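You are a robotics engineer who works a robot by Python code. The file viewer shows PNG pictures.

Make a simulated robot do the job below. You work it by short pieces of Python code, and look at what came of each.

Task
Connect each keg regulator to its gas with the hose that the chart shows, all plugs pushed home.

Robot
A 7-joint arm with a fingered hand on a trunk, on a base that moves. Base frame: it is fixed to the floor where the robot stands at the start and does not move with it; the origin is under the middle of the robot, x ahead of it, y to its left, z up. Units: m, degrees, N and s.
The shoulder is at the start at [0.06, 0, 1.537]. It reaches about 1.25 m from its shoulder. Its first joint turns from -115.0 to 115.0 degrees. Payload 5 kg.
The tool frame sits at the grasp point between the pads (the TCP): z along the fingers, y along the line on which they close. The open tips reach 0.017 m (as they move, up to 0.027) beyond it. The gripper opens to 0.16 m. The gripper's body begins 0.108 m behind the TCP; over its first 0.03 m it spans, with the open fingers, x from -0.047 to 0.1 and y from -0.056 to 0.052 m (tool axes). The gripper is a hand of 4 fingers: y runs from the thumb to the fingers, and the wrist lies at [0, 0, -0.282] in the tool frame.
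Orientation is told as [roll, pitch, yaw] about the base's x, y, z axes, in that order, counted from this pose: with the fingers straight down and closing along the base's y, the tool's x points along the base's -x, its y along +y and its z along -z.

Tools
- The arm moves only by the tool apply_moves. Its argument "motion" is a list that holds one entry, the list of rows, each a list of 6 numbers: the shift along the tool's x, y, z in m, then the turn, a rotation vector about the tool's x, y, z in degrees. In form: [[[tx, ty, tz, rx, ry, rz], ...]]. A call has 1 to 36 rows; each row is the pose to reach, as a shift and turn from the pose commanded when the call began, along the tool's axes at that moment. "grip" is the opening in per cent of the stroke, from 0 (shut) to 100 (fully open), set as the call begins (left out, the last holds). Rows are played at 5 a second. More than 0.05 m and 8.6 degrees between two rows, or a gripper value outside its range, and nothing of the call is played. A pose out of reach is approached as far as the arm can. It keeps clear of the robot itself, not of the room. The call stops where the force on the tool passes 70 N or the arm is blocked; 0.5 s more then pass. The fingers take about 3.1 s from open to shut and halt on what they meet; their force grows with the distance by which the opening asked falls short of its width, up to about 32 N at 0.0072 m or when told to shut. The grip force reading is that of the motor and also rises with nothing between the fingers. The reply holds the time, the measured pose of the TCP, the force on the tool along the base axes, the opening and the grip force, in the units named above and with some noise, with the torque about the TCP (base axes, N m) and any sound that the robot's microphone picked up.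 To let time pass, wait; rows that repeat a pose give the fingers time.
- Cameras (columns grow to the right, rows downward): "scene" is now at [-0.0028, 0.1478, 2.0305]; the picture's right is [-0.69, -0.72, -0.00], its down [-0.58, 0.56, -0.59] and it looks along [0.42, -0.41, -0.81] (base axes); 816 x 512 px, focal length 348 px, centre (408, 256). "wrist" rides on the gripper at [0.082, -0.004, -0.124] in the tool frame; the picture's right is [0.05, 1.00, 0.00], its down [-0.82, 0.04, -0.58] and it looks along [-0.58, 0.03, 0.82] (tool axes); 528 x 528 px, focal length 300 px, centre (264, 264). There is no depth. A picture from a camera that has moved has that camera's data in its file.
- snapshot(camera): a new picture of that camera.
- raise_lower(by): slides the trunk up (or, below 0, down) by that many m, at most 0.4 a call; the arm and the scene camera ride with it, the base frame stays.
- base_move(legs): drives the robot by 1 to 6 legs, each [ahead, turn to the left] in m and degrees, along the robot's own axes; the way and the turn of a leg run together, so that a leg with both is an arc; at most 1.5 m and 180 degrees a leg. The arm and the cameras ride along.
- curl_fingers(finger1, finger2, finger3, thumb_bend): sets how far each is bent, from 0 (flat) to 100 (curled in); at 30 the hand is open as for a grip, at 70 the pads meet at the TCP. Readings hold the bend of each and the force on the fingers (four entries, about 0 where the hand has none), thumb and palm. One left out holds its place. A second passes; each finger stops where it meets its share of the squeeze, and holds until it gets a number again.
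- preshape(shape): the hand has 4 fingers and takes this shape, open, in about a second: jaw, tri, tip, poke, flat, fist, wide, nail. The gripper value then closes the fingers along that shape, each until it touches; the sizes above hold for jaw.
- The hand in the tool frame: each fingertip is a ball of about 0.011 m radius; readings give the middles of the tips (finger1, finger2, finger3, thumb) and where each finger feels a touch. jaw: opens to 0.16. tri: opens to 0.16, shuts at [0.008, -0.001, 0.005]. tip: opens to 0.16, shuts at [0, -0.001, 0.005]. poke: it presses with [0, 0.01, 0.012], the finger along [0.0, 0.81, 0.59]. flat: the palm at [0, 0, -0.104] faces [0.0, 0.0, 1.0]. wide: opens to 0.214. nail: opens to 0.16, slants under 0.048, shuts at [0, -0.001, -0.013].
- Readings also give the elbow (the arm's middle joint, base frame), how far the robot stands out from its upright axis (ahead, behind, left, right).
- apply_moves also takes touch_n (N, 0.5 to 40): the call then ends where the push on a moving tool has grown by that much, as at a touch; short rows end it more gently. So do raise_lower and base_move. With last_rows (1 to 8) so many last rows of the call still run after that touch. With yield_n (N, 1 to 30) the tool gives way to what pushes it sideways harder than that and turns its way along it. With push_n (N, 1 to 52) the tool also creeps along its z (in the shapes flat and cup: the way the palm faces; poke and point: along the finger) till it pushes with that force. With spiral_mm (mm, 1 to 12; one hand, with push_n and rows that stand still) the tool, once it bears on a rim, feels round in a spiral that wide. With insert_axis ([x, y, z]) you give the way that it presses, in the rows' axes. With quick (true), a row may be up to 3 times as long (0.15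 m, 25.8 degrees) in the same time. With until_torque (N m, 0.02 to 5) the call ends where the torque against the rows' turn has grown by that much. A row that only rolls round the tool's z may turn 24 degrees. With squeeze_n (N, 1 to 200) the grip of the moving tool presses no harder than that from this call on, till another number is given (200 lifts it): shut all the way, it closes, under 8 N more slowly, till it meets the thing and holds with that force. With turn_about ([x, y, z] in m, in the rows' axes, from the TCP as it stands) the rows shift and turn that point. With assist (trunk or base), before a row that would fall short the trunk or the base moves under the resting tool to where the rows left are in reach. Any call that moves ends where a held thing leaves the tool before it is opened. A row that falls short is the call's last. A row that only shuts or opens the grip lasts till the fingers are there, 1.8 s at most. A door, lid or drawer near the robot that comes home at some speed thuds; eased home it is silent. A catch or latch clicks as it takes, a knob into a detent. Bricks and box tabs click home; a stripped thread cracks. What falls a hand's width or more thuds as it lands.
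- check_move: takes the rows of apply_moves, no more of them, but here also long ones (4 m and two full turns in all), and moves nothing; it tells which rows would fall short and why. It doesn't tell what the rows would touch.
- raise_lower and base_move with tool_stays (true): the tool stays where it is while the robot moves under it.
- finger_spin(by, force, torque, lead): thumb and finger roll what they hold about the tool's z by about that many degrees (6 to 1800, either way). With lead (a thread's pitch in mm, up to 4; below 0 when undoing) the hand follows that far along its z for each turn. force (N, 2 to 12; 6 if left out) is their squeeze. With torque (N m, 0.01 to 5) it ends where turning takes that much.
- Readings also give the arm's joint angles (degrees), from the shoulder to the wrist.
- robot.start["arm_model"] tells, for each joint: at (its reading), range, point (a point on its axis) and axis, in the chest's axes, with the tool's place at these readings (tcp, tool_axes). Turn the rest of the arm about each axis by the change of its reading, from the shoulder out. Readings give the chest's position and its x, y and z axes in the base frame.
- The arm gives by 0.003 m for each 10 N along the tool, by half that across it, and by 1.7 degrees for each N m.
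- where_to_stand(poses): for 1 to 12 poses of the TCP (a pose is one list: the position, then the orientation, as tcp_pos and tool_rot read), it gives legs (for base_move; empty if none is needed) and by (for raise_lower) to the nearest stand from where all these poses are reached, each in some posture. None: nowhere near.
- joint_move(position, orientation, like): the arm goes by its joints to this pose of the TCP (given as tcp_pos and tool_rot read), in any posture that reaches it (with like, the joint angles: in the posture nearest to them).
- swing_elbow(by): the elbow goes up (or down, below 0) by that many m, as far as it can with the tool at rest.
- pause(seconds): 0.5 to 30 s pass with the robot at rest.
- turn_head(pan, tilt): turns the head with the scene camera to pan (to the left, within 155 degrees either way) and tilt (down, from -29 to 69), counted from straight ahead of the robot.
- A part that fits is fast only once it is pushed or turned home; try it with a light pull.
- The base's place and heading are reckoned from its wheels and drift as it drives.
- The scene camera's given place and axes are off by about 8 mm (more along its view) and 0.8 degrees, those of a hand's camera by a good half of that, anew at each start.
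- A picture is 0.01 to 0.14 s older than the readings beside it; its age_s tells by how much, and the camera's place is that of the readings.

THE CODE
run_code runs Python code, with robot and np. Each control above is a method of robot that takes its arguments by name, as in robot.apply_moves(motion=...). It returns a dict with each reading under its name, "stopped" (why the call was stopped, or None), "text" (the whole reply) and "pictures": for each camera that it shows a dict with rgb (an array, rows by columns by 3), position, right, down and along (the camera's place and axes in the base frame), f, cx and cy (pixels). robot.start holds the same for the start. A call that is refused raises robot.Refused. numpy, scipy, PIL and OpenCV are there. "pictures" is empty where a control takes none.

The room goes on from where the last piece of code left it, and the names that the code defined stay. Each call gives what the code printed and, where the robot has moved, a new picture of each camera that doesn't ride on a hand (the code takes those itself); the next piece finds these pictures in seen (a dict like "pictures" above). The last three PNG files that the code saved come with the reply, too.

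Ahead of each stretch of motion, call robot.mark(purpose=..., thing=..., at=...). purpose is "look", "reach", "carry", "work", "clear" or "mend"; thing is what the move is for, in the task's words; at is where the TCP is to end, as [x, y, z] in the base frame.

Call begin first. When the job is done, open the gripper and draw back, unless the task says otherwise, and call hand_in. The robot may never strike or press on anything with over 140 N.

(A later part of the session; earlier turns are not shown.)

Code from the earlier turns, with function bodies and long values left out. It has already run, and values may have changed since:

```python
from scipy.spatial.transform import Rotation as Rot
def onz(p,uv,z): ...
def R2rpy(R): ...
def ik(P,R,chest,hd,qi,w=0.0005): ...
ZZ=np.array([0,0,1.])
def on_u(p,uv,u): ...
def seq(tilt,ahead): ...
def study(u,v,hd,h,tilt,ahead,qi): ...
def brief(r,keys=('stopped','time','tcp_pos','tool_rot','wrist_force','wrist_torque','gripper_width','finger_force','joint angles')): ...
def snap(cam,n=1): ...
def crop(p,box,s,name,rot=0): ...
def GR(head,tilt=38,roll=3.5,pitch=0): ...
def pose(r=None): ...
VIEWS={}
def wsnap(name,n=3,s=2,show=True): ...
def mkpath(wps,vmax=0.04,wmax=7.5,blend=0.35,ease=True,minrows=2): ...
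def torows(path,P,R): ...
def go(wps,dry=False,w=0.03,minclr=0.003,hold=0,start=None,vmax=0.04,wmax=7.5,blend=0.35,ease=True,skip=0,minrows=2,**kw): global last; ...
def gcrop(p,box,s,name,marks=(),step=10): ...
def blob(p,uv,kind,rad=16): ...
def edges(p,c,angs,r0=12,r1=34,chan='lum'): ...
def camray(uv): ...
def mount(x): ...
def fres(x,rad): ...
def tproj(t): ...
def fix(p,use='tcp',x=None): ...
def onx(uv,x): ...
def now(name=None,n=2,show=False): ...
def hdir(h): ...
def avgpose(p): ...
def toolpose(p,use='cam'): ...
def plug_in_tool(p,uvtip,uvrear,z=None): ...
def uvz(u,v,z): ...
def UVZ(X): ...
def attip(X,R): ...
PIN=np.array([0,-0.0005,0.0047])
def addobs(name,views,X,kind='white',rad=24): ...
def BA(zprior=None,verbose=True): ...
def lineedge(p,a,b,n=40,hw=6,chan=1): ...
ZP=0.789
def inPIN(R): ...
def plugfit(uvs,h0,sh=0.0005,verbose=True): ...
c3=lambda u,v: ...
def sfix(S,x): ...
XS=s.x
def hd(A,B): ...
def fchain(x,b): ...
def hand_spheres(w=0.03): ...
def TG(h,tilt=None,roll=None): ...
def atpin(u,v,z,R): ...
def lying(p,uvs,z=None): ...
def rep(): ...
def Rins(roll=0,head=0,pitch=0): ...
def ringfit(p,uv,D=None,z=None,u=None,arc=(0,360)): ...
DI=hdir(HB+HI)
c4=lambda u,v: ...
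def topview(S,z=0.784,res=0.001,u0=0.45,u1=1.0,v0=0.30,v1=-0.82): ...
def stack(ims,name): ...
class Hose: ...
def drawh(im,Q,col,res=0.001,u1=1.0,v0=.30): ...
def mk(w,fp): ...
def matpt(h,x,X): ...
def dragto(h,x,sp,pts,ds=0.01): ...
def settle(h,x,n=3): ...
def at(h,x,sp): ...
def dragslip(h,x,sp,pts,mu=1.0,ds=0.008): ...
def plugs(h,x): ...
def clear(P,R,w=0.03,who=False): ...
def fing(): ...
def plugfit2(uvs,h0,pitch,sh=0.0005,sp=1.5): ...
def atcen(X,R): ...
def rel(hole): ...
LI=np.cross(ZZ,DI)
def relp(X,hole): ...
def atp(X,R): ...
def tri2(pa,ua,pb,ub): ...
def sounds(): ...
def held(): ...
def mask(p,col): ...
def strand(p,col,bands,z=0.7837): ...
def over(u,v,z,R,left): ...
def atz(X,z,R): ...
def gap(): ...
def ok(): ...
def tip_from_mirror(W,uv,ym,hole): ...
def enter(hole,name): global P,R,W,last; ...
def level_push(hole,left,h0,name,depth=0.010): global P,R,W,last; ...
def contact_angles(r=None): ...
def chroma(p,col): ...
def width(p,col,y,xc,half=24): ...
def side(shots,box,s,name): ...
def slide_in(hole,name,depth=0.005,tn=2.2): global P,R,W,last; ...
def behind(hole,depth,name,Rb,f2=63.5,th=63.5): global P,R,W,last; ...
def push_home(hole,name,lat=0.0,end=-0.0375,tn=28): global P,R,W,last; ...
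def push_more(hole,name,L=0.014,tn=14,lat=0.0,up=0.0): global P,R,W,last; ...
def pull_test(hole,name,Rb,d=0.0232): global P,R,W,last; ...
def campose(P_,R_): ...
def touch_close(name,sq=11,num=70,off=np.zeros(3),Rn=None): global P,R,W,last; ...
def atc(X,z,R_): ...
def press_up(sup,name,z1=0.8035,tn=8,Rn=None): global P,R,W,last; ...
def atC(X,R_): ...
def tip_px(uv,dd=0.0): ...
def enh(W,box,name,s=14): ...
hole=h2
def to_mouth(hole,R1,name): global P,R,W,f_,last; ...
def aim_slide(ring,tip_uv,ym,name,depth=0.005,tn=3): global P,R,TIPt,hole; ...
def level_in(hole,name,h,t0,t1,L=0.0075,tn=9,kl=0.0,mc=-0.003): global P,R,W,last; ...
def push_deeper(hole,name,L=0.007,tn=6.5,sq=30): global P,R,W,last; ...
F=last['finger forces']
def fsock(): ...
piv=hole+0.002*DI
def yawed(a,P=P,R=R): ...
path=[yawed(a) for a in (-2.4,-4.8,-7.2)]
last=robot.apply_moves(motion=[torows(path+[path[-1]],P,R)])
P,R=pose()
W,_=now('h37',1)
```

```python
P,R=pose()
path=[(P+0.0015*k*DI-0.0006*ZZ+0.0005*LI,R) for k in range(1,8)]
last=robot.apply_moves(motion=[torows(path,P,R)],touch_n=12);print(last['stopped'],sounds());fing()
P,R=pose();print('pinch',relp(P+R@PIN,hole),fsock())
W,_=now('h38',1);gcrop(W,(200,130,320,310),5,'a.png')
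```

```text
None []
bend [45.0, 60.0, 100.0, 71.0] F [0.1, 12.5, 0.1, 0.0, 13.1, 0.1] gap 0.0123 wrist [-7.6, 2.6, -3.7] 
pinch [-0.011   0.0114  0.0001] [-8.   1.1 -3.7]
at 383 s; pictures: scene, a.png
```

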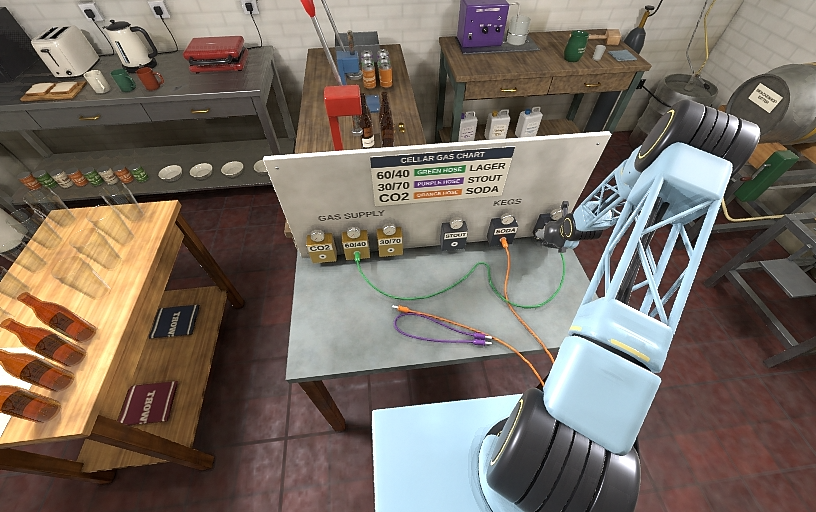

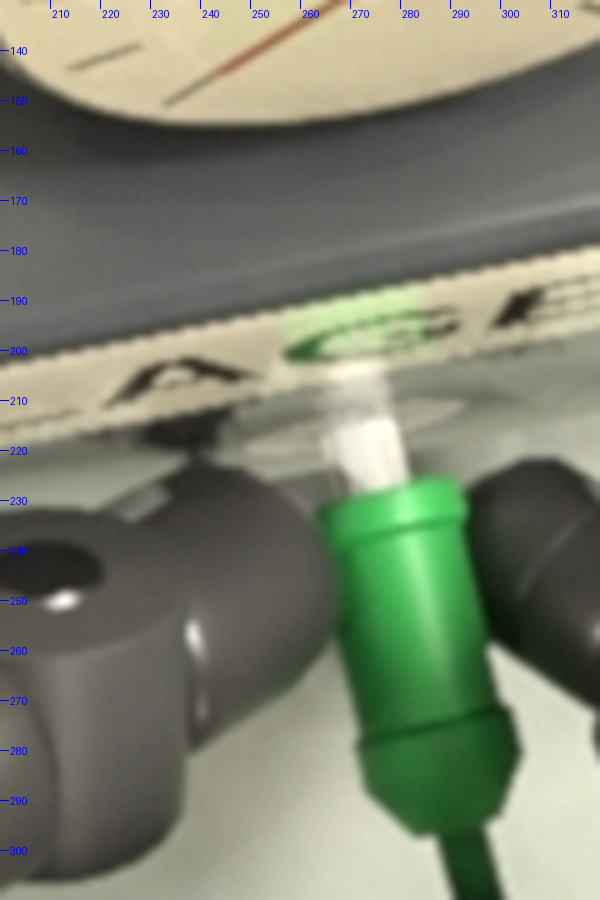

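```python
P,R=pose()
last=robot.apply_moves(motion=[torows([(P-0.004*DI,R)],P,R)]);fing()
def behind(hole,depth,name,Rb,f2=63.5,th=63.5,back=0.005,dz=-0.001):
    global last,P,R,W
    tgt=atp(hole+(depth-0.055-back)*DI+dz*ZZ,Rb)
    robot.mark(purpose='reach',thing='rear end of the plug, to push it home',at=[float(x) for x in tgt[0]])
    last=robot.curl_fingers(finger2=f2,thumb_bend=th);fing()
    P,R=pose()
    go([tgt],start=(P,R),vmax=0.01,wmax=4,w=0.028,minclr=-0.01,squeeze_n=32);fing()
    P,R=pose();print('pinch',relp(P+R@PIN,hole))
    W,_=now(name,1);gcrop(W,(200,110,320,300),5,'a.png')
behind(hole,0.013,'h39',TG(0,34,-0.5),58,65)
```

```text
bend [45.0, 60.0, 100.0, 71.0] F [0.0, 12.5, 0.0, 0.0, 10.9, 0.0] gap 0.0123 wrist [-2.0, -0.9, -4.7] 
bend [45.0, 57.0, 100.0, 65.0] F [0.0, 0.0, 0.0, 0.0, 9.8, 0.1] gap 0.0307 wrist [-9.5, 4.9, 1.7] 
6 rows, clearance {'table': 0.0467, 'board/blocks': -0.0007}
{'stopped': None, 'time': 386.4, 'tcp_pos': [0.724, -0.824, 0.8428], 'tool_rot': [-0.4, 33.8, 167.3], 'wrist_force': [-0.6, -0.4, 0.5], 'wrist_torque': [-0.01, 0.0, 0.01], 'gripper_width': 0.0692, 'finger_force': 0.1, 'joint angles': [56.1, 68.0, 25.0, 93.2, -52.5, -3.2, 92.8]}
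bend [45.0, 57.0, 100.0, 66.0] F [0.1, 0.1, 0.1, 0.0, 0.0, 0.0] gap 0.0332 wrist [-0.6, -0.4, 0.5] 
pinch [-0.0439 -0.0005 -0.0031]
at 387 s; pictures: scene, a.png
```

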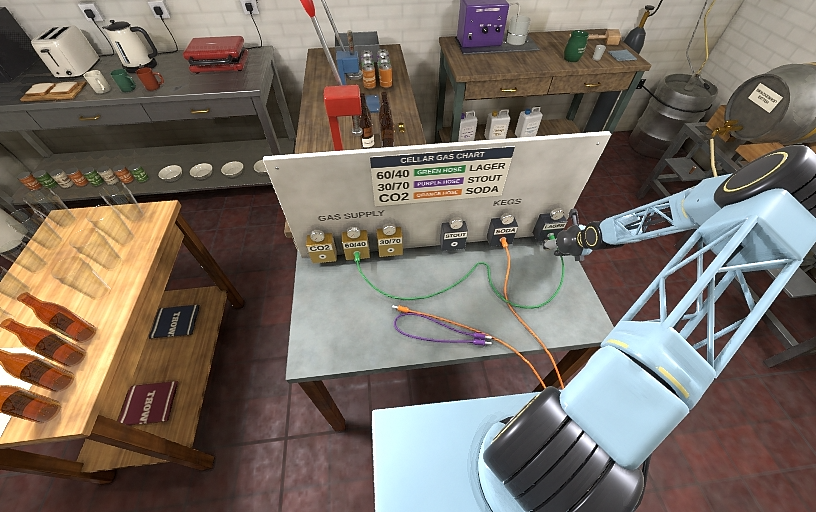

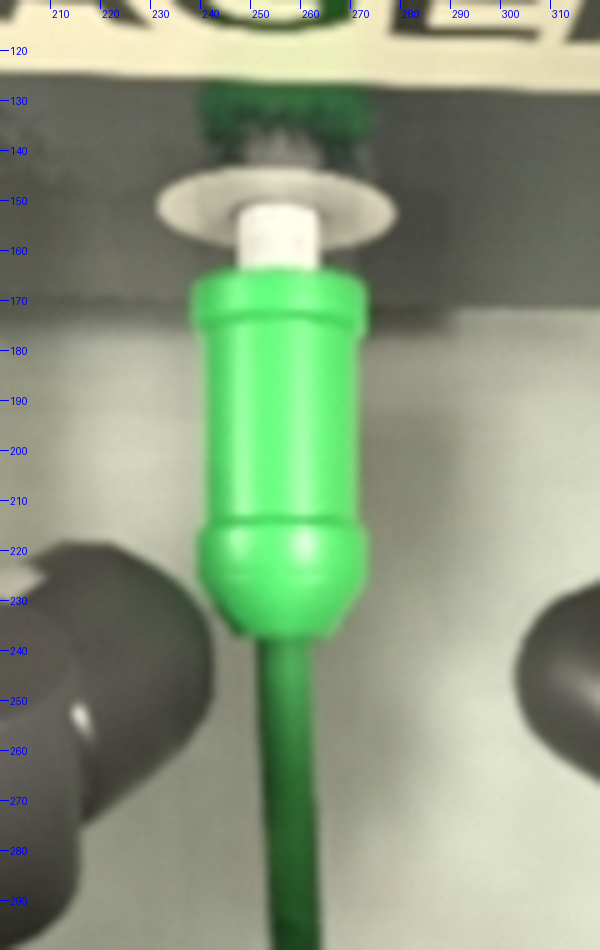

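```python
P,R=pose();e=relp(P+R@PIN,hole)
last=robot.apply_moves(motion=[torows([(P-0.002*DI+(-0.0005-e[2])*ZZ,R)],P,R)])
last=robot.curl_fingers(finger2=69.5,thumb_bend=69.5);fing()
P,R=pose();print('pinch',relp(P+R@PIN,hole),fsock())
W,_=now('h40',1);gcrop(W,(200,120,320,300),5,'a.png')
```

```text
bend [45.0, 68.0, 100.0, 69.0] F [0.0, 1.4, 0.0, 0.0, 2.2, 0.1] gap 0.005 wrist [0.0, 0.4, -0.5] 
pinch [-0.0454  0.0003 -0.0017] [-0.   0.2  0. ]
at 389 s; pictures: scene, a.png
```

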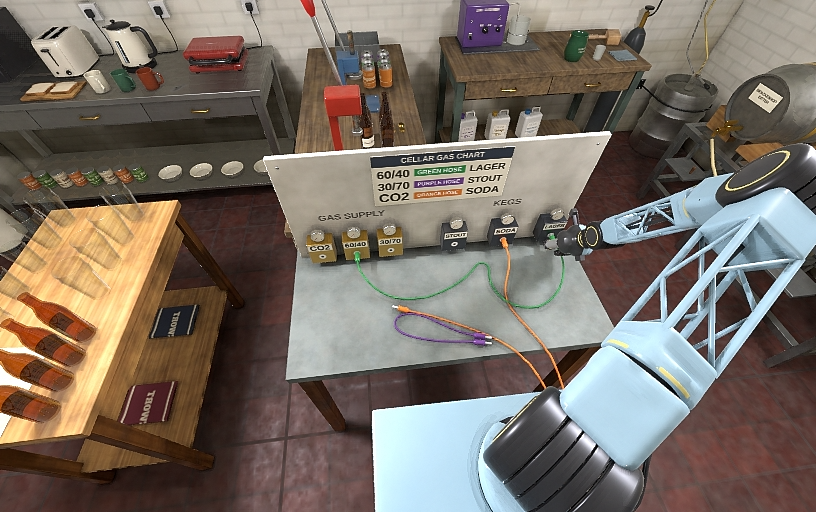

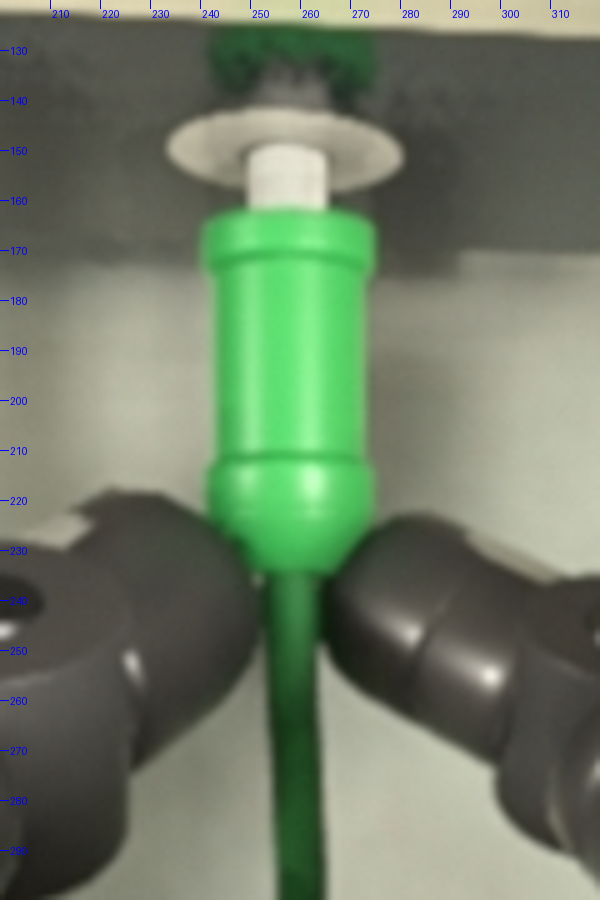

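```python
robot.mark(purpose='work',thing='push the green plug home in LAGER',at=[float(x) for x in P+0.007*DI])
push_more(hole,'h41',0.022,27,lat=-0.001)
```

```text
None []
bend [45.0, 67.0, 100.0, 67.0] F [0.0, 7.4, 0.0, 0.1, 12.4, 0.1] gap 0.0121 wrist [-6.8, 5.2, -0.3] 
pinch [-0.0284  0.0002 -0.0031]
at 391 s; pictures: scene, a.png
```

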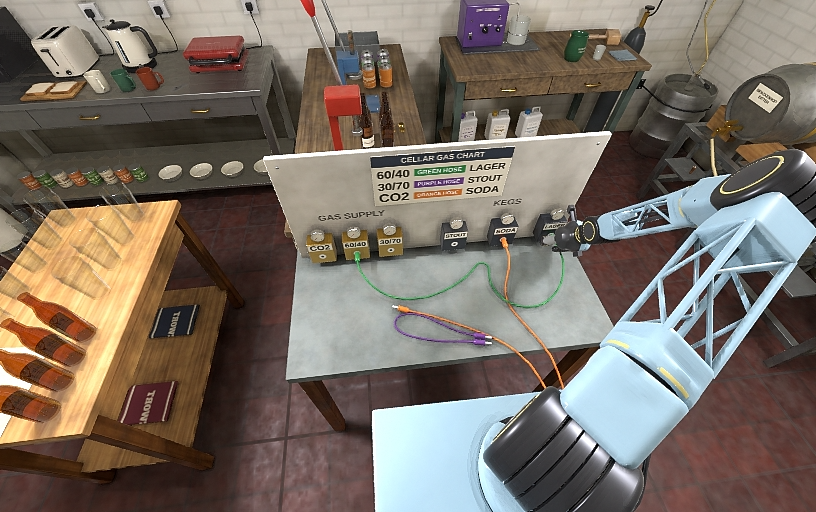

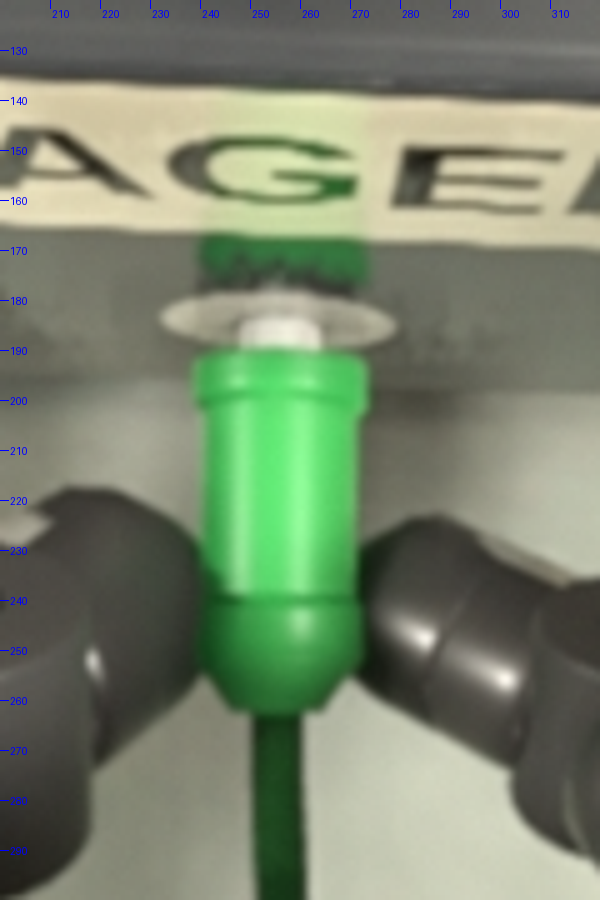

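```python
robot.mark(purpose='mend',thing='push the green plug home in LAGER',at=[float(x) for x in atp(hole-0.038*DI,TG(0,34,-0.5))[0]])
last=robot.curl_fingers(finger2=64.5,thumb_bend=64.5);fing()
P,R=pose()
go([atp(hole-0.0445*DI+0.001*ZZ,TG(0,34,-0.5))],start=(P,R),vmax=0.01,wmax=4,w=0.025,minclr=-0.01)
last=robot.curl_fingers(finger2=71.5,thumb_bend=71);fing()
P,R=pose();print('pinch',relp(P+R@PIN,hole),fsock())
W,_=now('h42',1);gcrop(W,(200,120,320,300),5,'a.png');gcrop(VIEWS['g39'],(200,120,320,300),5,'b.png')
```

```text
bend [45.0, 64.0, 100.0, 63.0] F [0.0, 0.1, 0.0, 0.0, 0.1, 0.0] gap 0.0269 wrist [0.1, 0.4, 0.3] 
4 rows, clearance {'table': 0.0474, 'board/blocks': 0.0078}
{'stopped': None, 'time': 393.7, 'tcp_pos': [0.7236, -0.8241, 0.8483], 'tool_rot': [-0.5, 34.1, 167.7], 'wrist_force': [-0.3, 0.6, 0.2], 'wrist_torque': [0.0, -0.01, 0.0], 'gripper_width': 0.0753, 'finger_force': 0.1, 'joint angles': [57.1, 67.7, 26.1, 93.6, -52.2, -2.5, 91.4]}
bend [45.0, 68.0, 100.0, 70.0] F [0.0, 0.0, 0.0, 0.1, 1.1, 0.0] gap 0.0039 wrist [-0.6, 2.0, -0.1] 
pinch [-0.0464  0.0008  0.0021] [-0.5  0.6  0. ]
at 395 s; pictures: scene, a.png, b.png
```

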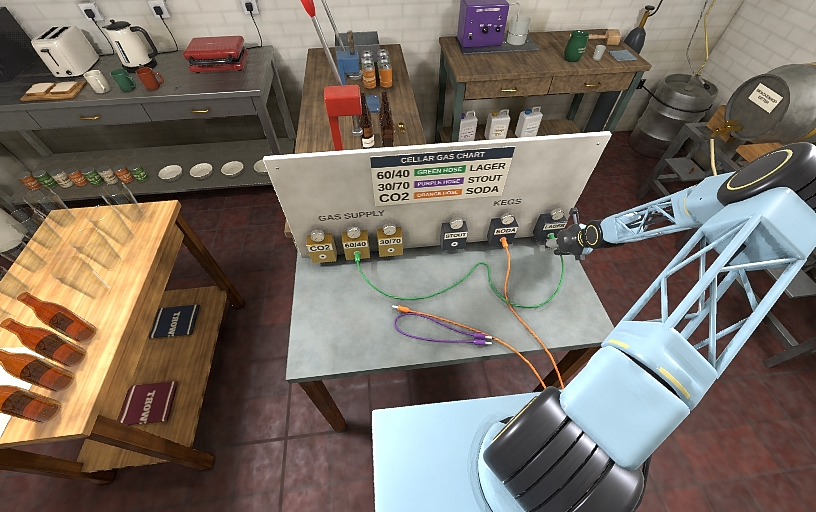

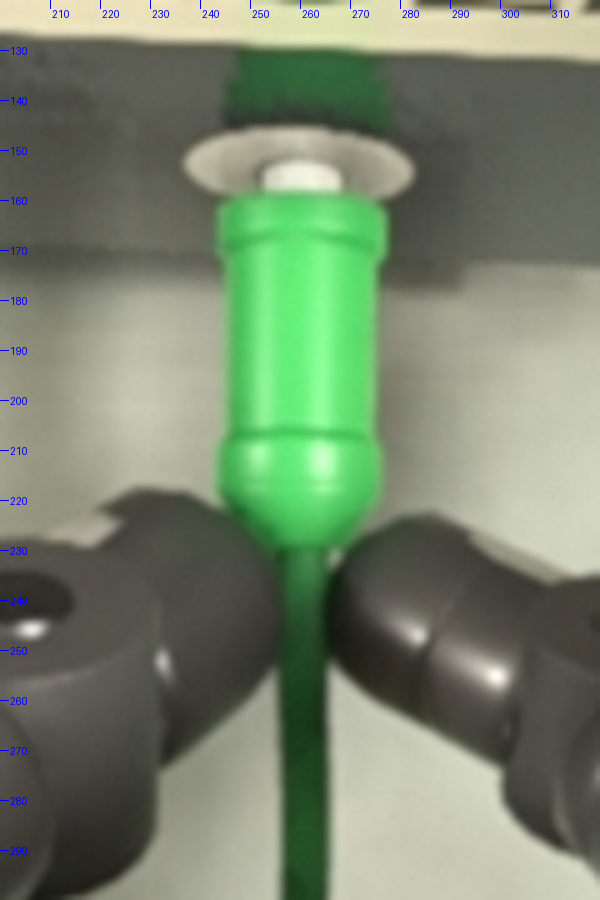

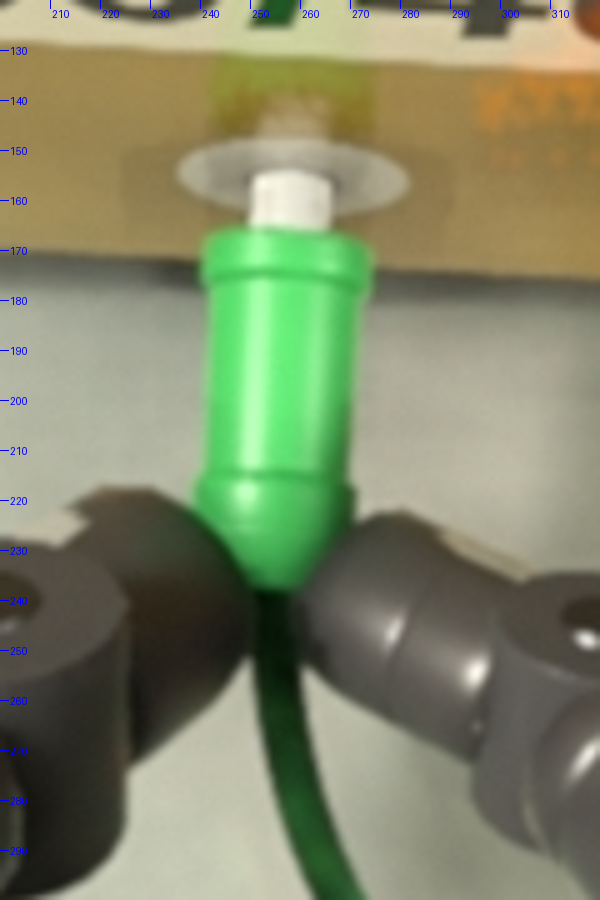

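```python
P,R=pose();cor=-0.0022*LI-0.0013*ZZ
path=[(P+cor+0.0005*DI,R)]+[(P+cor+d*DI,R) for d in np.arange(0.0025,0.0206,0.002)]
last=robot.apply_moves(motion=[torows(path,P,R)],touch_n=28);print(last['stopped'],sounds());fing()
P,R=pose();print('pinch',relp(P+R@PIN,hole),fsock())
W,_=now('h43',1);gcrop(W,(200,120,320,300),5,'a.png')
```

```text
stopped in row 10: the force on the tool changed by as much as was asked; the commanded pose now lies on the row's line, as far along as the tool got []
bend [45.0, 67.0, 100.0, 70.0] F [0.0, 0.7, 0.1, 0.0, 4.8, 0.0] gap 0.0034 wrist [-9.4, 5.6, 5.0] 
pinch [-0.0442  0.0011 -0.    ] [-10.3   3.7   5. ]
at 398 s; pictures: scene, a.png
```

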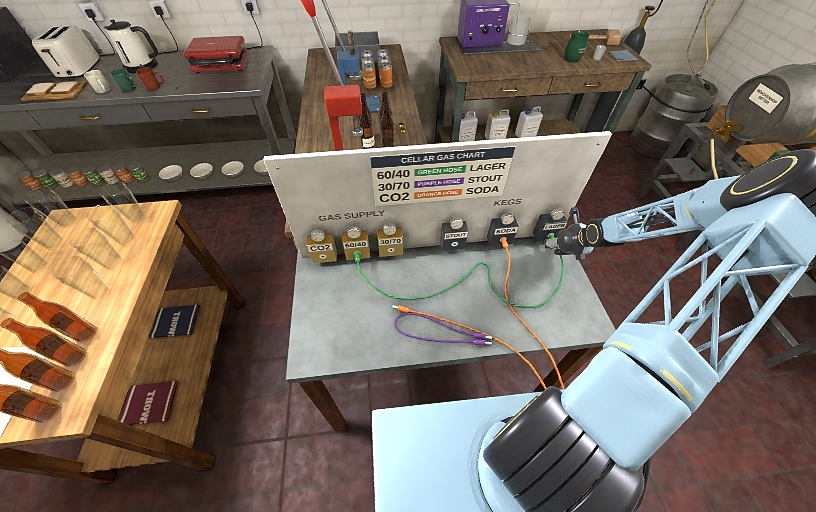

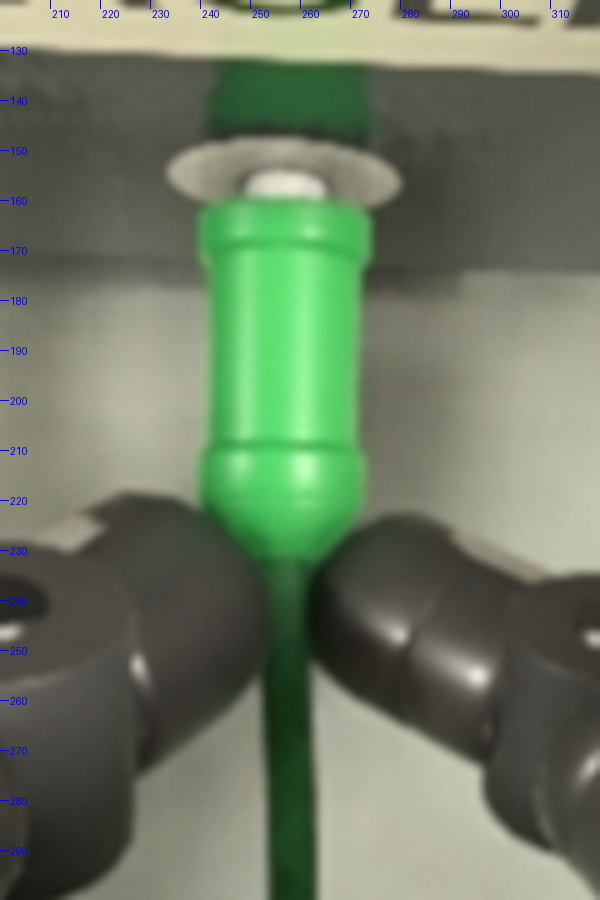

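```python
P,R=pose();cor=0.002*LI+0.0022*ZZ
last=robot.apply_moves(motion=[torows([(P+cor*.5,R),(P+cor,R),(P+cor,R)],P,R)]);fing()
P,R=pose();print('pinch',relp(P+R@PIN,hole),fsock())
path=[(P+d*DI,R) for d in (0.002,0.004,0.006,0.006)]
last=robot.apply_moves(motion=[torows(path,P,R)]);print(last['stopped'],sounds());fing()
P,R=pose();print('pinch',relp(P+R@PIN,hole),fsock())
W,_=now('h44',1);gcrop(W,(200,120,320,300),5,'a.png')
```

```text
bend [45.0, 70.0, 100.0, 67.0] F [0.1, 1.3, 0.0, 0.1, 1.1, 0.0] gap 0.0044 wrist [-5.6, 0.5, -0.1] 
pinch [-0.0429 -0.0008  0.0006] [-5.6 -0.6 -0.1]
None []
bend [45.0, 70.0, 100.0, 67.0] F [0.0, 2.7, 0.0, 0.0, 3.6, 0.0] gap 0.0044 wrist [-13.2, 3.2, 0.6] 
pinch [-0.0412 -0.0006  0.0003] [-13.6   0.7   0.6]
at 399 s; pictures: scene, a.png
```

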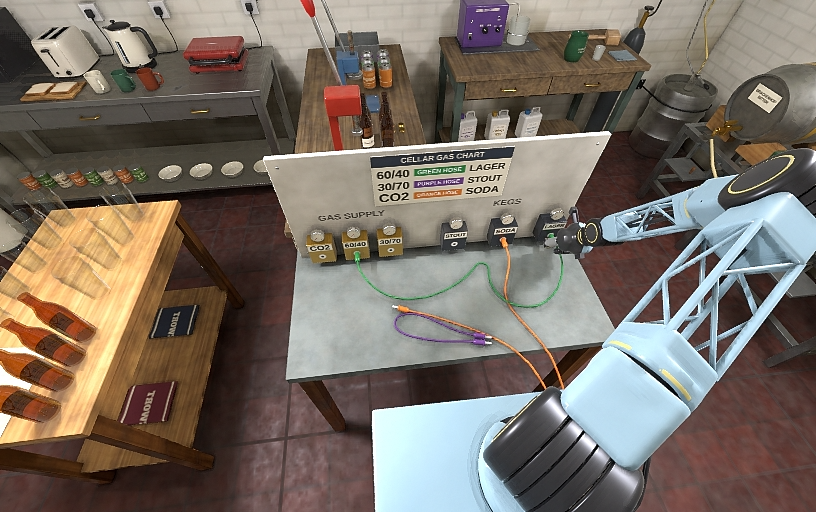

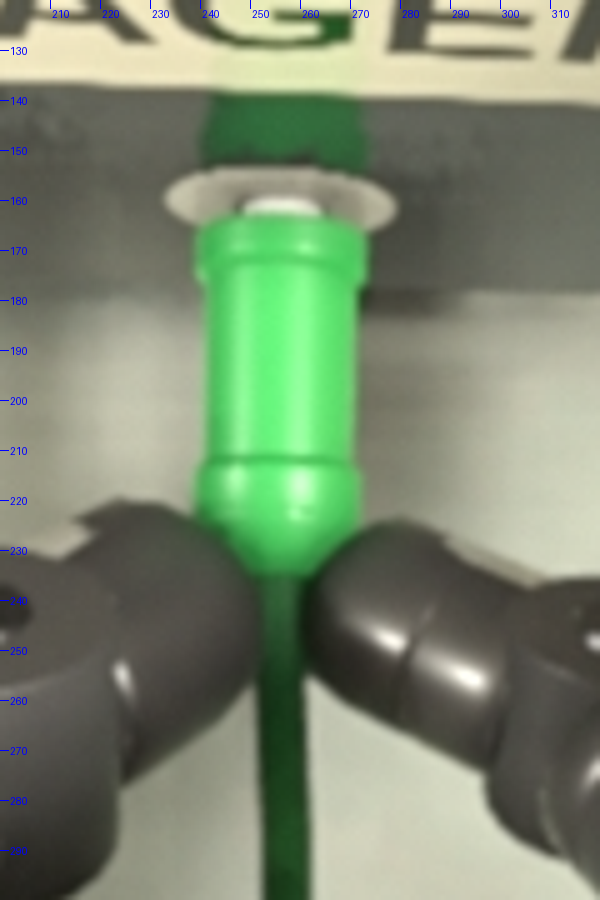

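```python
push_more(hole,'h45',0.010,14);print(fsock())
```

```text
stopped in row 5: the force on the tool changed by as much as was asked; the commanded pose now lies on the row's line, as far along as the tool got ['heard: snap']
bend [45.0, 70.0, 100.0, 67.0] F [0.1, 1.8, 0.1, 0.1, 2.6, 0.0] gap 0.0044 wrist [-8.7, 2.4, 0.7] 
pinch [-0.0379 -0.0005 -0.    ]
[-9.   0.7  0.7]
at 401 s; pictures: scene, a.png
```

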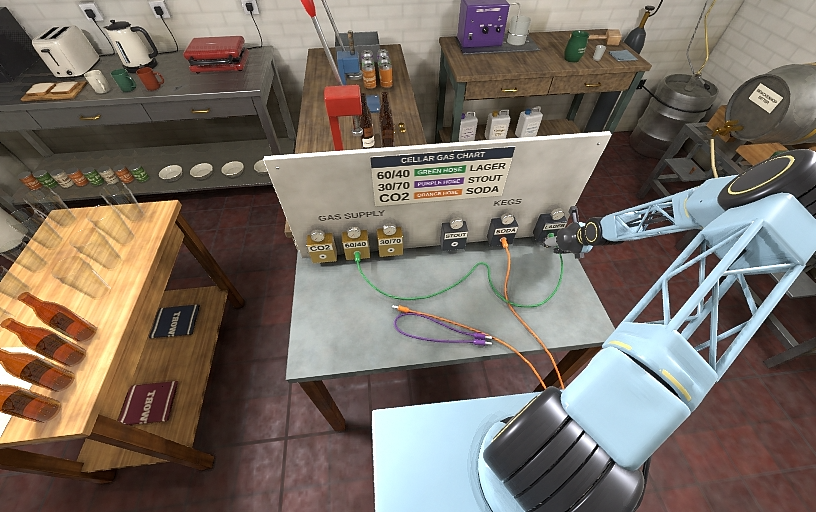

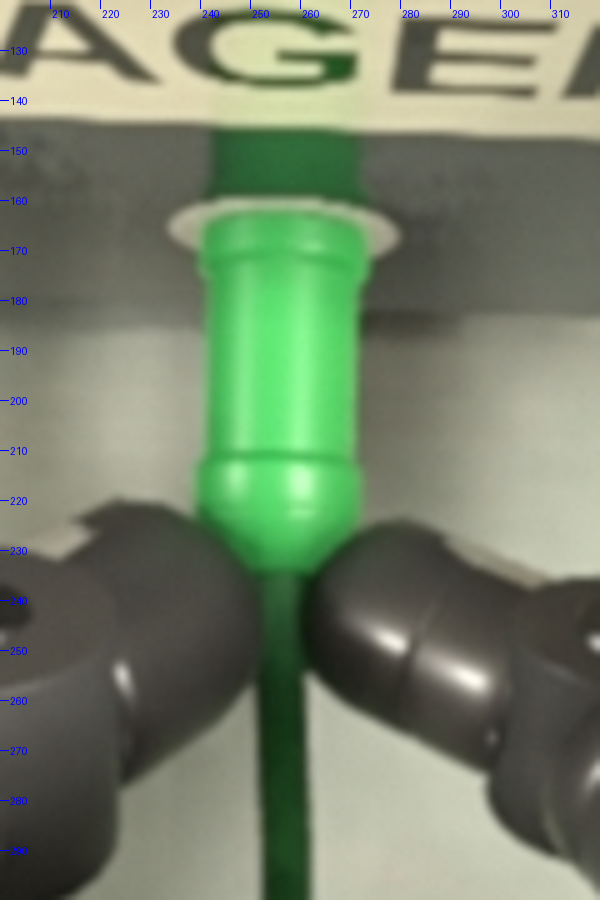

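```python
pull_test(hole,'h46',TG(-3,35,-0.5),d=0.0235)
S=snap('scene',4);topview(S).save('t.png');gcrop(S,(380,280,590,400),5,'b.png')
```

```text
bend [45.0, 64.0, 100.0, 63.0] F [0.1, 0.0, 0.0, 0.0, 0.0, 0.0] gap 0.0253 wrist [0.6, -0.6, 0.2] 
2 rows, clearance {'table': 0.0477, 'board/blocks': 0.007}
{'stopped': None, 'time': 403.0, 'tcp_pos': [0.7437, -0.8265, 0.8457], 'tool_rot': [-0.9, 34.9, 165.1], 'wrist_force': [-0.9, -1.1, -0.5], 'wrist_torque': [0.03, 0.0, -0.02], 'gripper_width': 0.0748, 'finger_force': 0.0, 'joint angles': [54.0, 68.2, 24.1, 91.5, -48.1, -3.9, 91.8]}
bend [45.0, 66.0, 100.0, 69.0] F [0.0, 10.2, 0.0, 0.1, 13.1, 0.1] gap 0.0124 wrist [-1.7, 2.6, 2.3] 
pinch [-0.0222  0.0011  0.0011]
stopped in row 4: the force on the tool changed by as much as was asked; the commanded pose now lies on the row's line, as far along as the tool got []
bend [45.0, 66.0, 100.0, 69.0] F [0.0, 10.1, 0.0, 0.0, 13.1, 0.0] gap 0.0122 wrist [3.5, 1.5, -0.7] 
pinch [-0.0223  0.0014  0.0009]
at 405 s; pictures: scene, a.png, t.png, b.png
```

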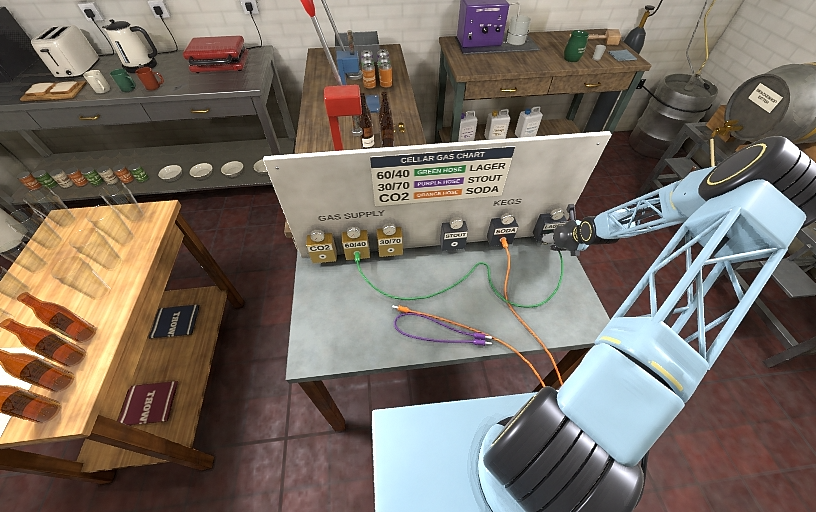

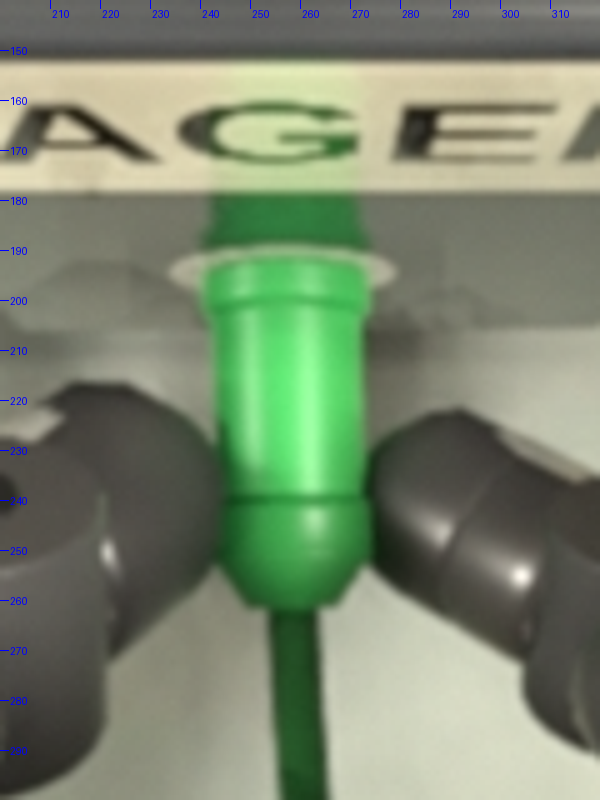

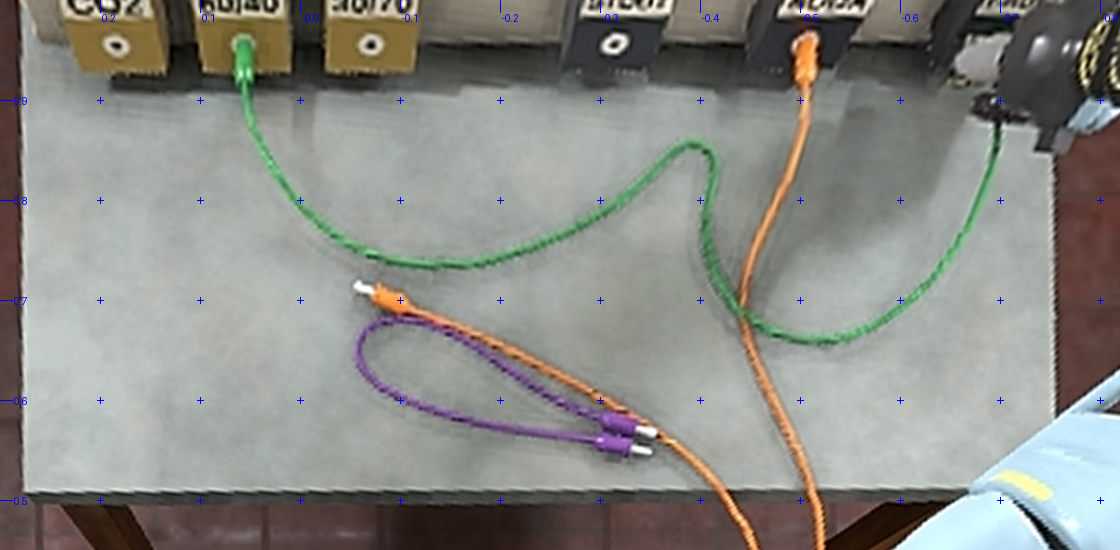

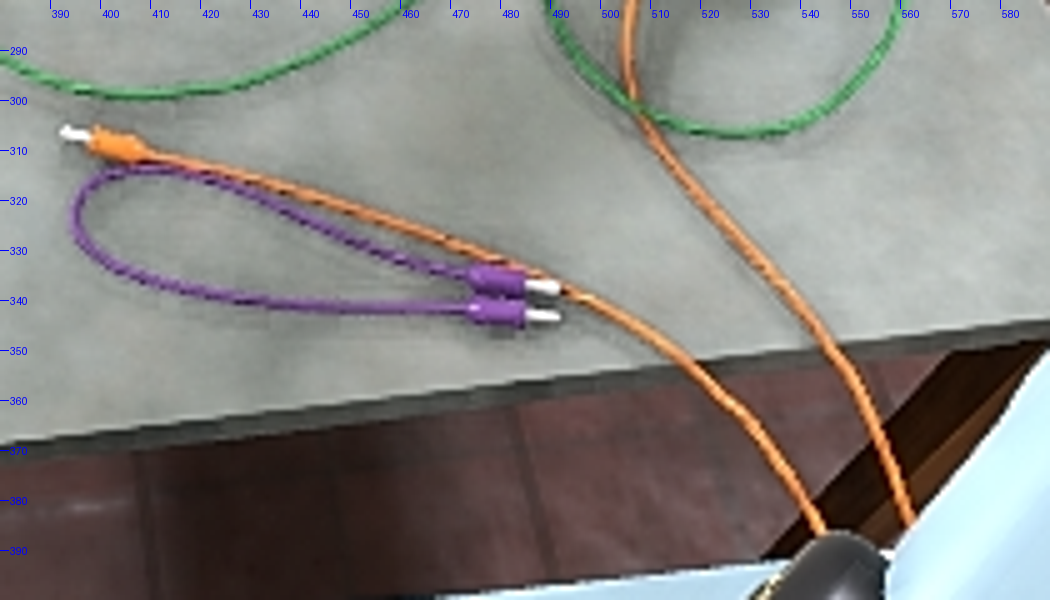

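```python
fs=sfix(S,XS);oT=onz(fs,(391.8,306),ZP);oR=onz(fs,(409,310.5),ZP);ho=hd(oT,oR);do=(oT-oR)/np.linalg.norm(oT-oR);print(UVZ(oT),UVZ(oR),ho)
robot.mark(purpose='clear',thing='green plug in LAGER',at=[float(x) for x in atp(hole-0.06*DI+0.03*ZZ,TG(0,37,-1))[0]])
last=robot.curl_fingers(finger2=63.5,thumb_bend=64);fing()
P,R=pose();G=oT-0.039*do
robot.mark(purpose='reach',thing='free orange hose plug',at=[float(x) for x in atz(G,0.796,TG(ho-5,40,-1))[0]])
wps=[atp(hole-0.06*DI+0.03*ZZ+0.005*LI,TG(0,37,-1)),atpin(0.78,-0.53,0.895,TG(15,40,-1)),atpin(0.71,-0.28,0.88,TG(45,40,-1)),atz(G-0.035*do,0.832,TG(ho-5,40,-1))]
go(wps,start=(P,R),vmax=0.04,w=0.028,minclr=0.002,squeeze_n=11);fing()
W,st=now('o1',2,True);gcrop(W,(170,90,330,250),6,'a.png')
```

```text
[ 0.714  -0.0528  0.789 ] [ 0.6905 -0.1077  0.789 ] 66.8
bend [45.0, 63.0, 100.0, 63.0] F [0.1, 0.1, 0.0, 0.1, 0.1, 0.0] gap 0.0284 wrist [0.6, -0.4, -0.1] 
18 rows, clearance {'table': 0.0376, 'board/blocks': 0.01}
{'stopped': None, 'time': 410.3, 'tcp_pos': [0.6509, -0.2582, 0.8334], 'tool_rot': [-1.1, 39.9, -131.2], 'wrist_force': [-0.1, -0.4, -0.1], 'wrist_torque': [0.0, 0.01, -0.03], 'gripper_width': 0.0749, 'finger_force': 0.2, 'joint angles': [27.8, 64.8, 21.8, 128.1, -49.9, -26.3, 57.6]}
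bend [45.0, 63.0, 100.0, 64.0] F [0.0, 0.0, 0.1, 0.1, 0.0, 0.0] gap 0.0282 wrist [-0.1, -0.4, -0.1]
at 410 s; pictures: scene, w.png, a.png
```

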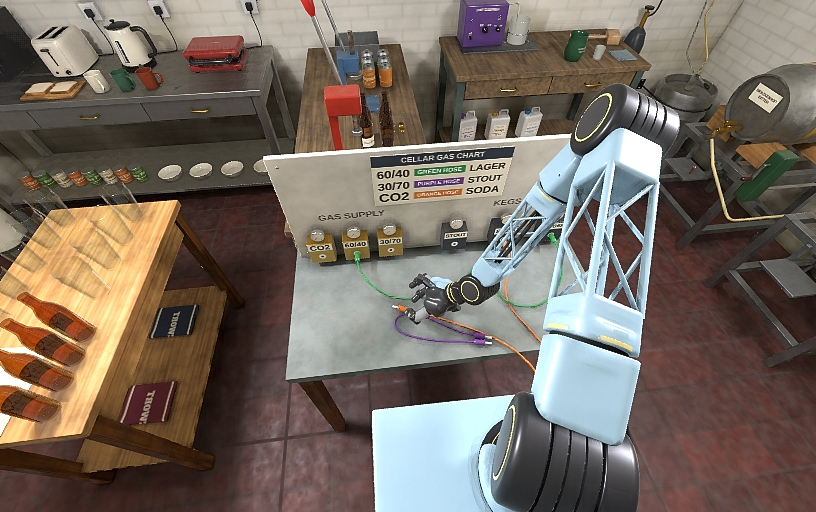

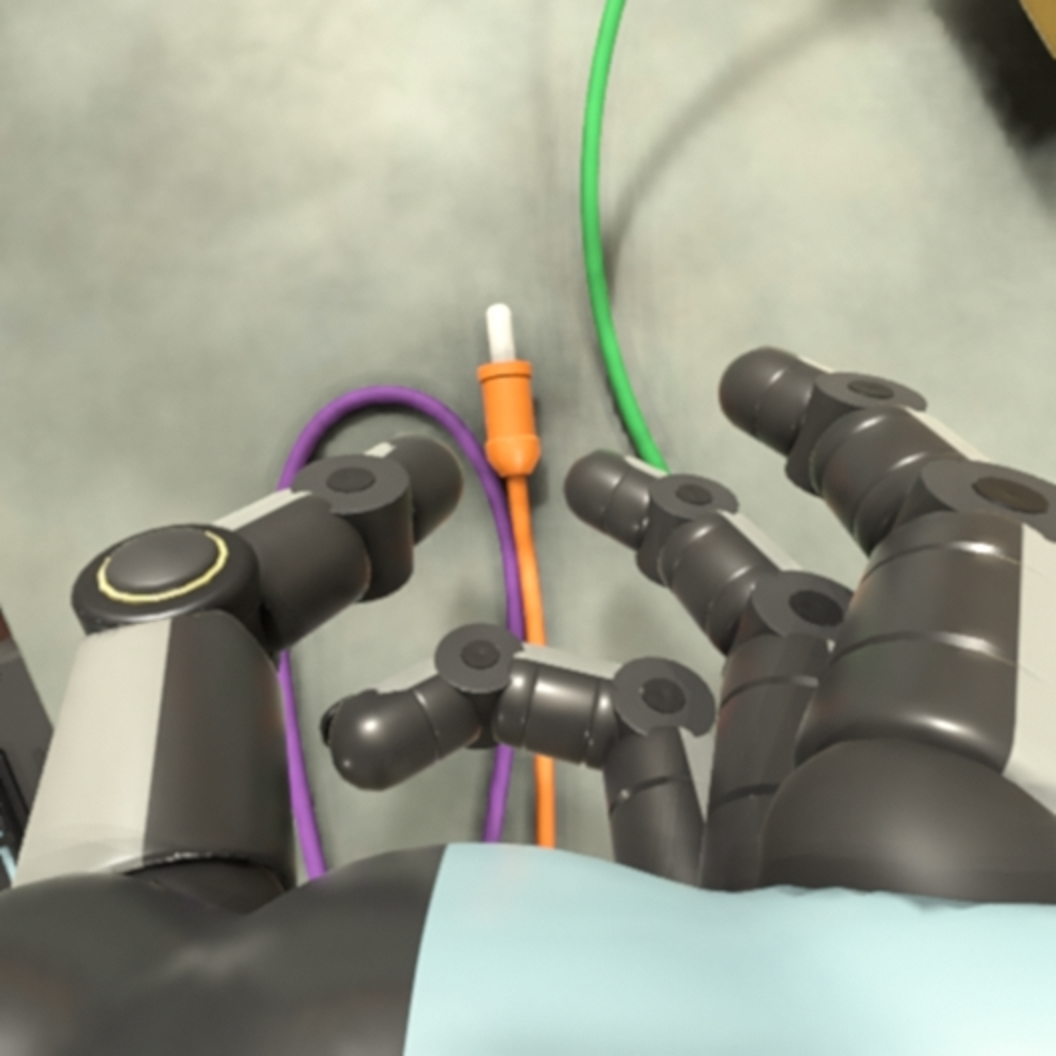

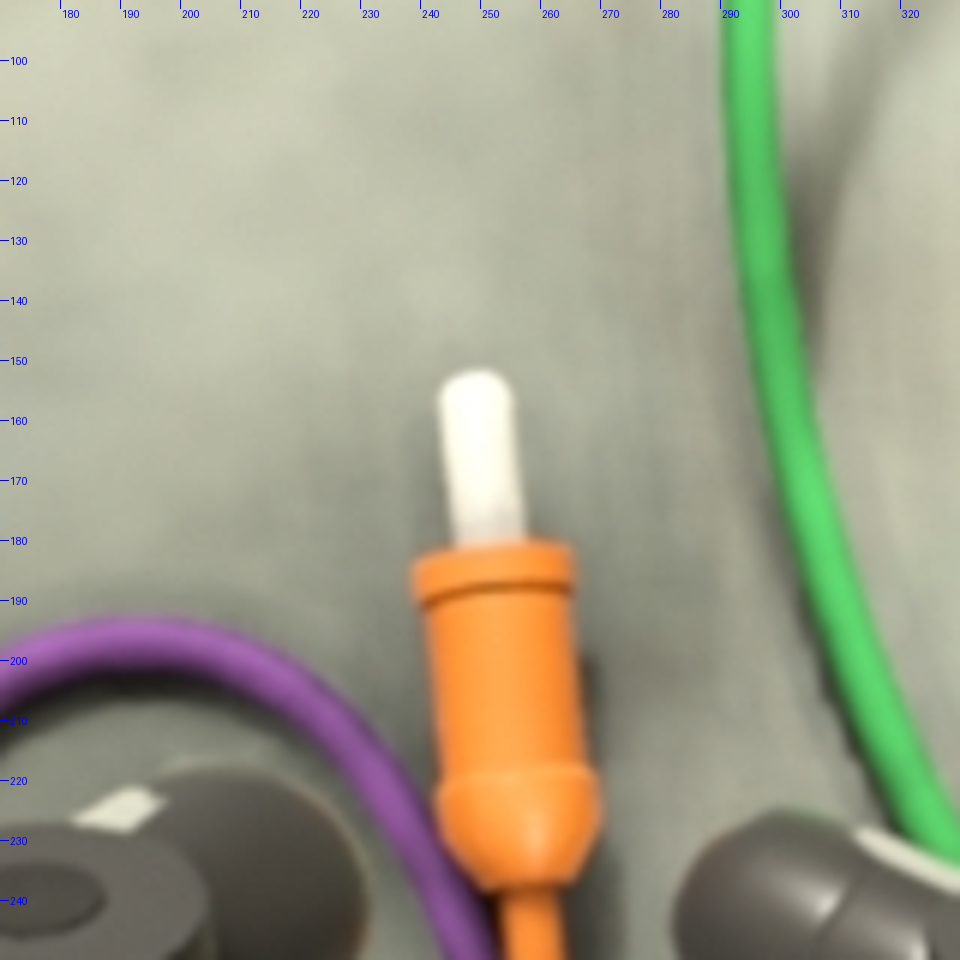

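```python
To,do,ho=lying(W,[(249,151.5),(252.7,188),(257.5,238)]);lo=np.cross(ZZ,do)
P,R=pose();Rg=TG(ho-7,40,-1)
A=To-0.012*do;G=To-0.040*do
go([atz(A-0.006*do,0.812,Rg),atz(A,0.800,Rg)],start=(P,R),vmax=0.02,w=0.028);fing()
P,R=pose();print(UVZ(P+R@PIN),UVZ(A))
W,st=now('o2',1);gcrop(W,(170,180,330,340),6,'a.png')
```

```text
tip [ 0.7163 -0.0561  0.789 ] heading 69.8 len 0.0577
5 rows, clearance {'table': 0.0056, 'board/blocks': 0.1246}
{'stopped': None, 'time': 411.8, 'tcp_pos': [0.68, -0.2135, 0.8044], 'tool_rot': [-1.2, 40.0, -129.6], 'wrist_force': [0.6, -0.4, -0.4], 'wrist_torque': [0.02, -0.01, 0.0], 'gripper_width': 0.0749, 'finger_force': 0.0, 'joint angles': [22.0, 68.8, 22.4, 123.0, -46.3, -25.8, 56.8]}
bend [45.0, 63.0, 100.0, 64.0] F [0.0, 0.0, 0.1, 0.1, 0.0, 0.0] gap 0.0282 wrist [0.6, -0.4, -0.4] 
[ 0.71   -0.0682  0.8008] [ 0.7121 -0.0674  0.789 ]
at 412 s; pictures: scene, a.png
```

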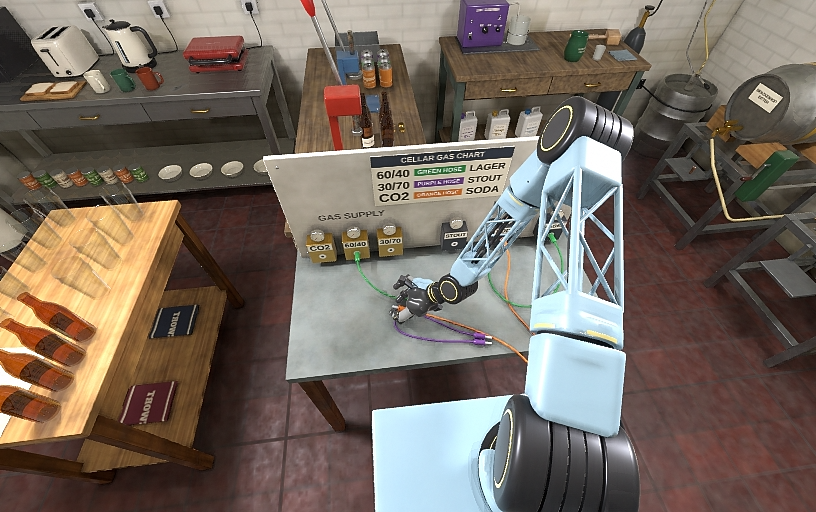

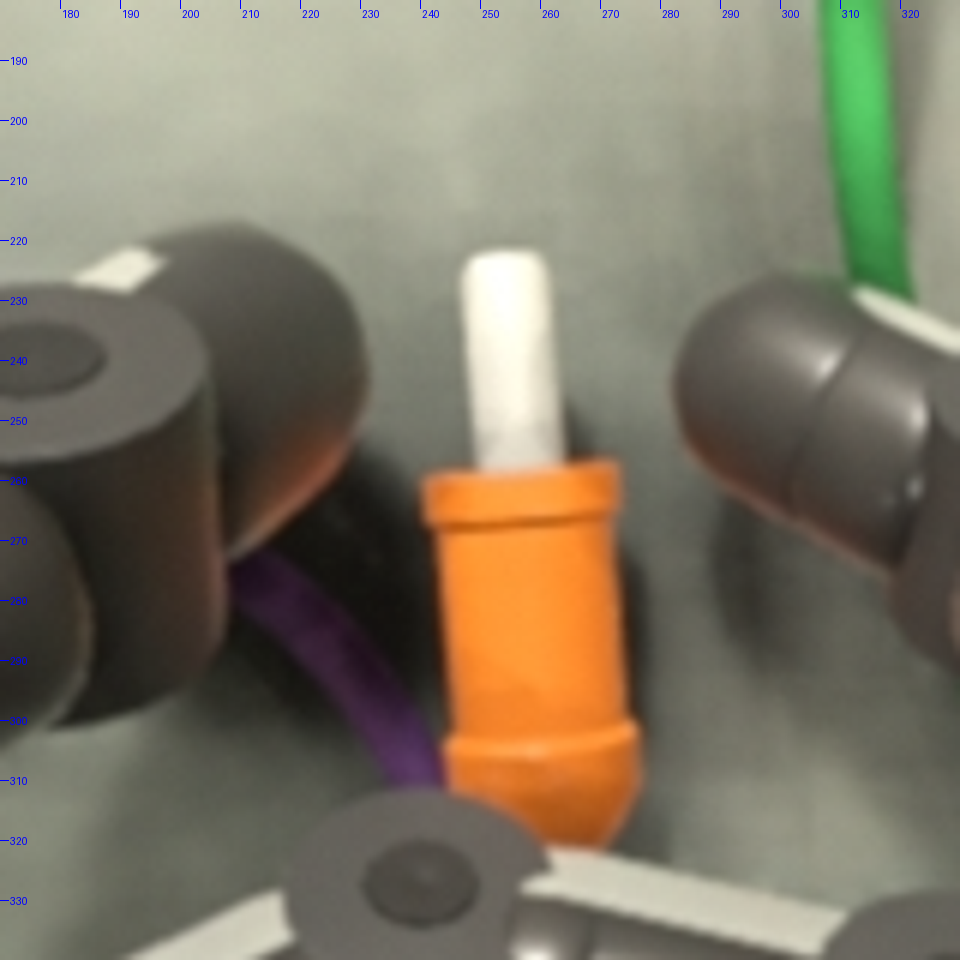

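```python
P,R=pose();X0=P+R@PIN
G2=G+0.001*lo
path=[atz(X0-0.001*do,0.7985,Rg),atz(X0-0.003*do,0.7968,Rg),atz(X0-0.005*do,0.7961,Rg)]
Xs=X0-0.005*do
path+=[atz(Xs+(G2-Xs)*k/6,0.7961,Rg) for k in range(1,7)]
last=robot.apply_moves(motion=[torows(path,P,R)],touch_n=4);print(last['stopped']);fing()
P,R=pose();print(UVZ(P+R@PIN),UVZ(G))
W,st=now('o3',1,True);gcrop(W,(170,150,330,330),5,'a.png')
```

```text
None
bend [45.0, 63.0, 100.0, 64.0] F [0.0, 0.1, 0.1, 0.0, 0.1, 0.1] gap 0.0282 wrist [0.4, 0.5, 0.2] 
[ 0.7034 -0.0945  0.7957] [ 0.7025 -0.0937  0.789 ]
at 414 s; pictures: scene, w.png, a.png
```

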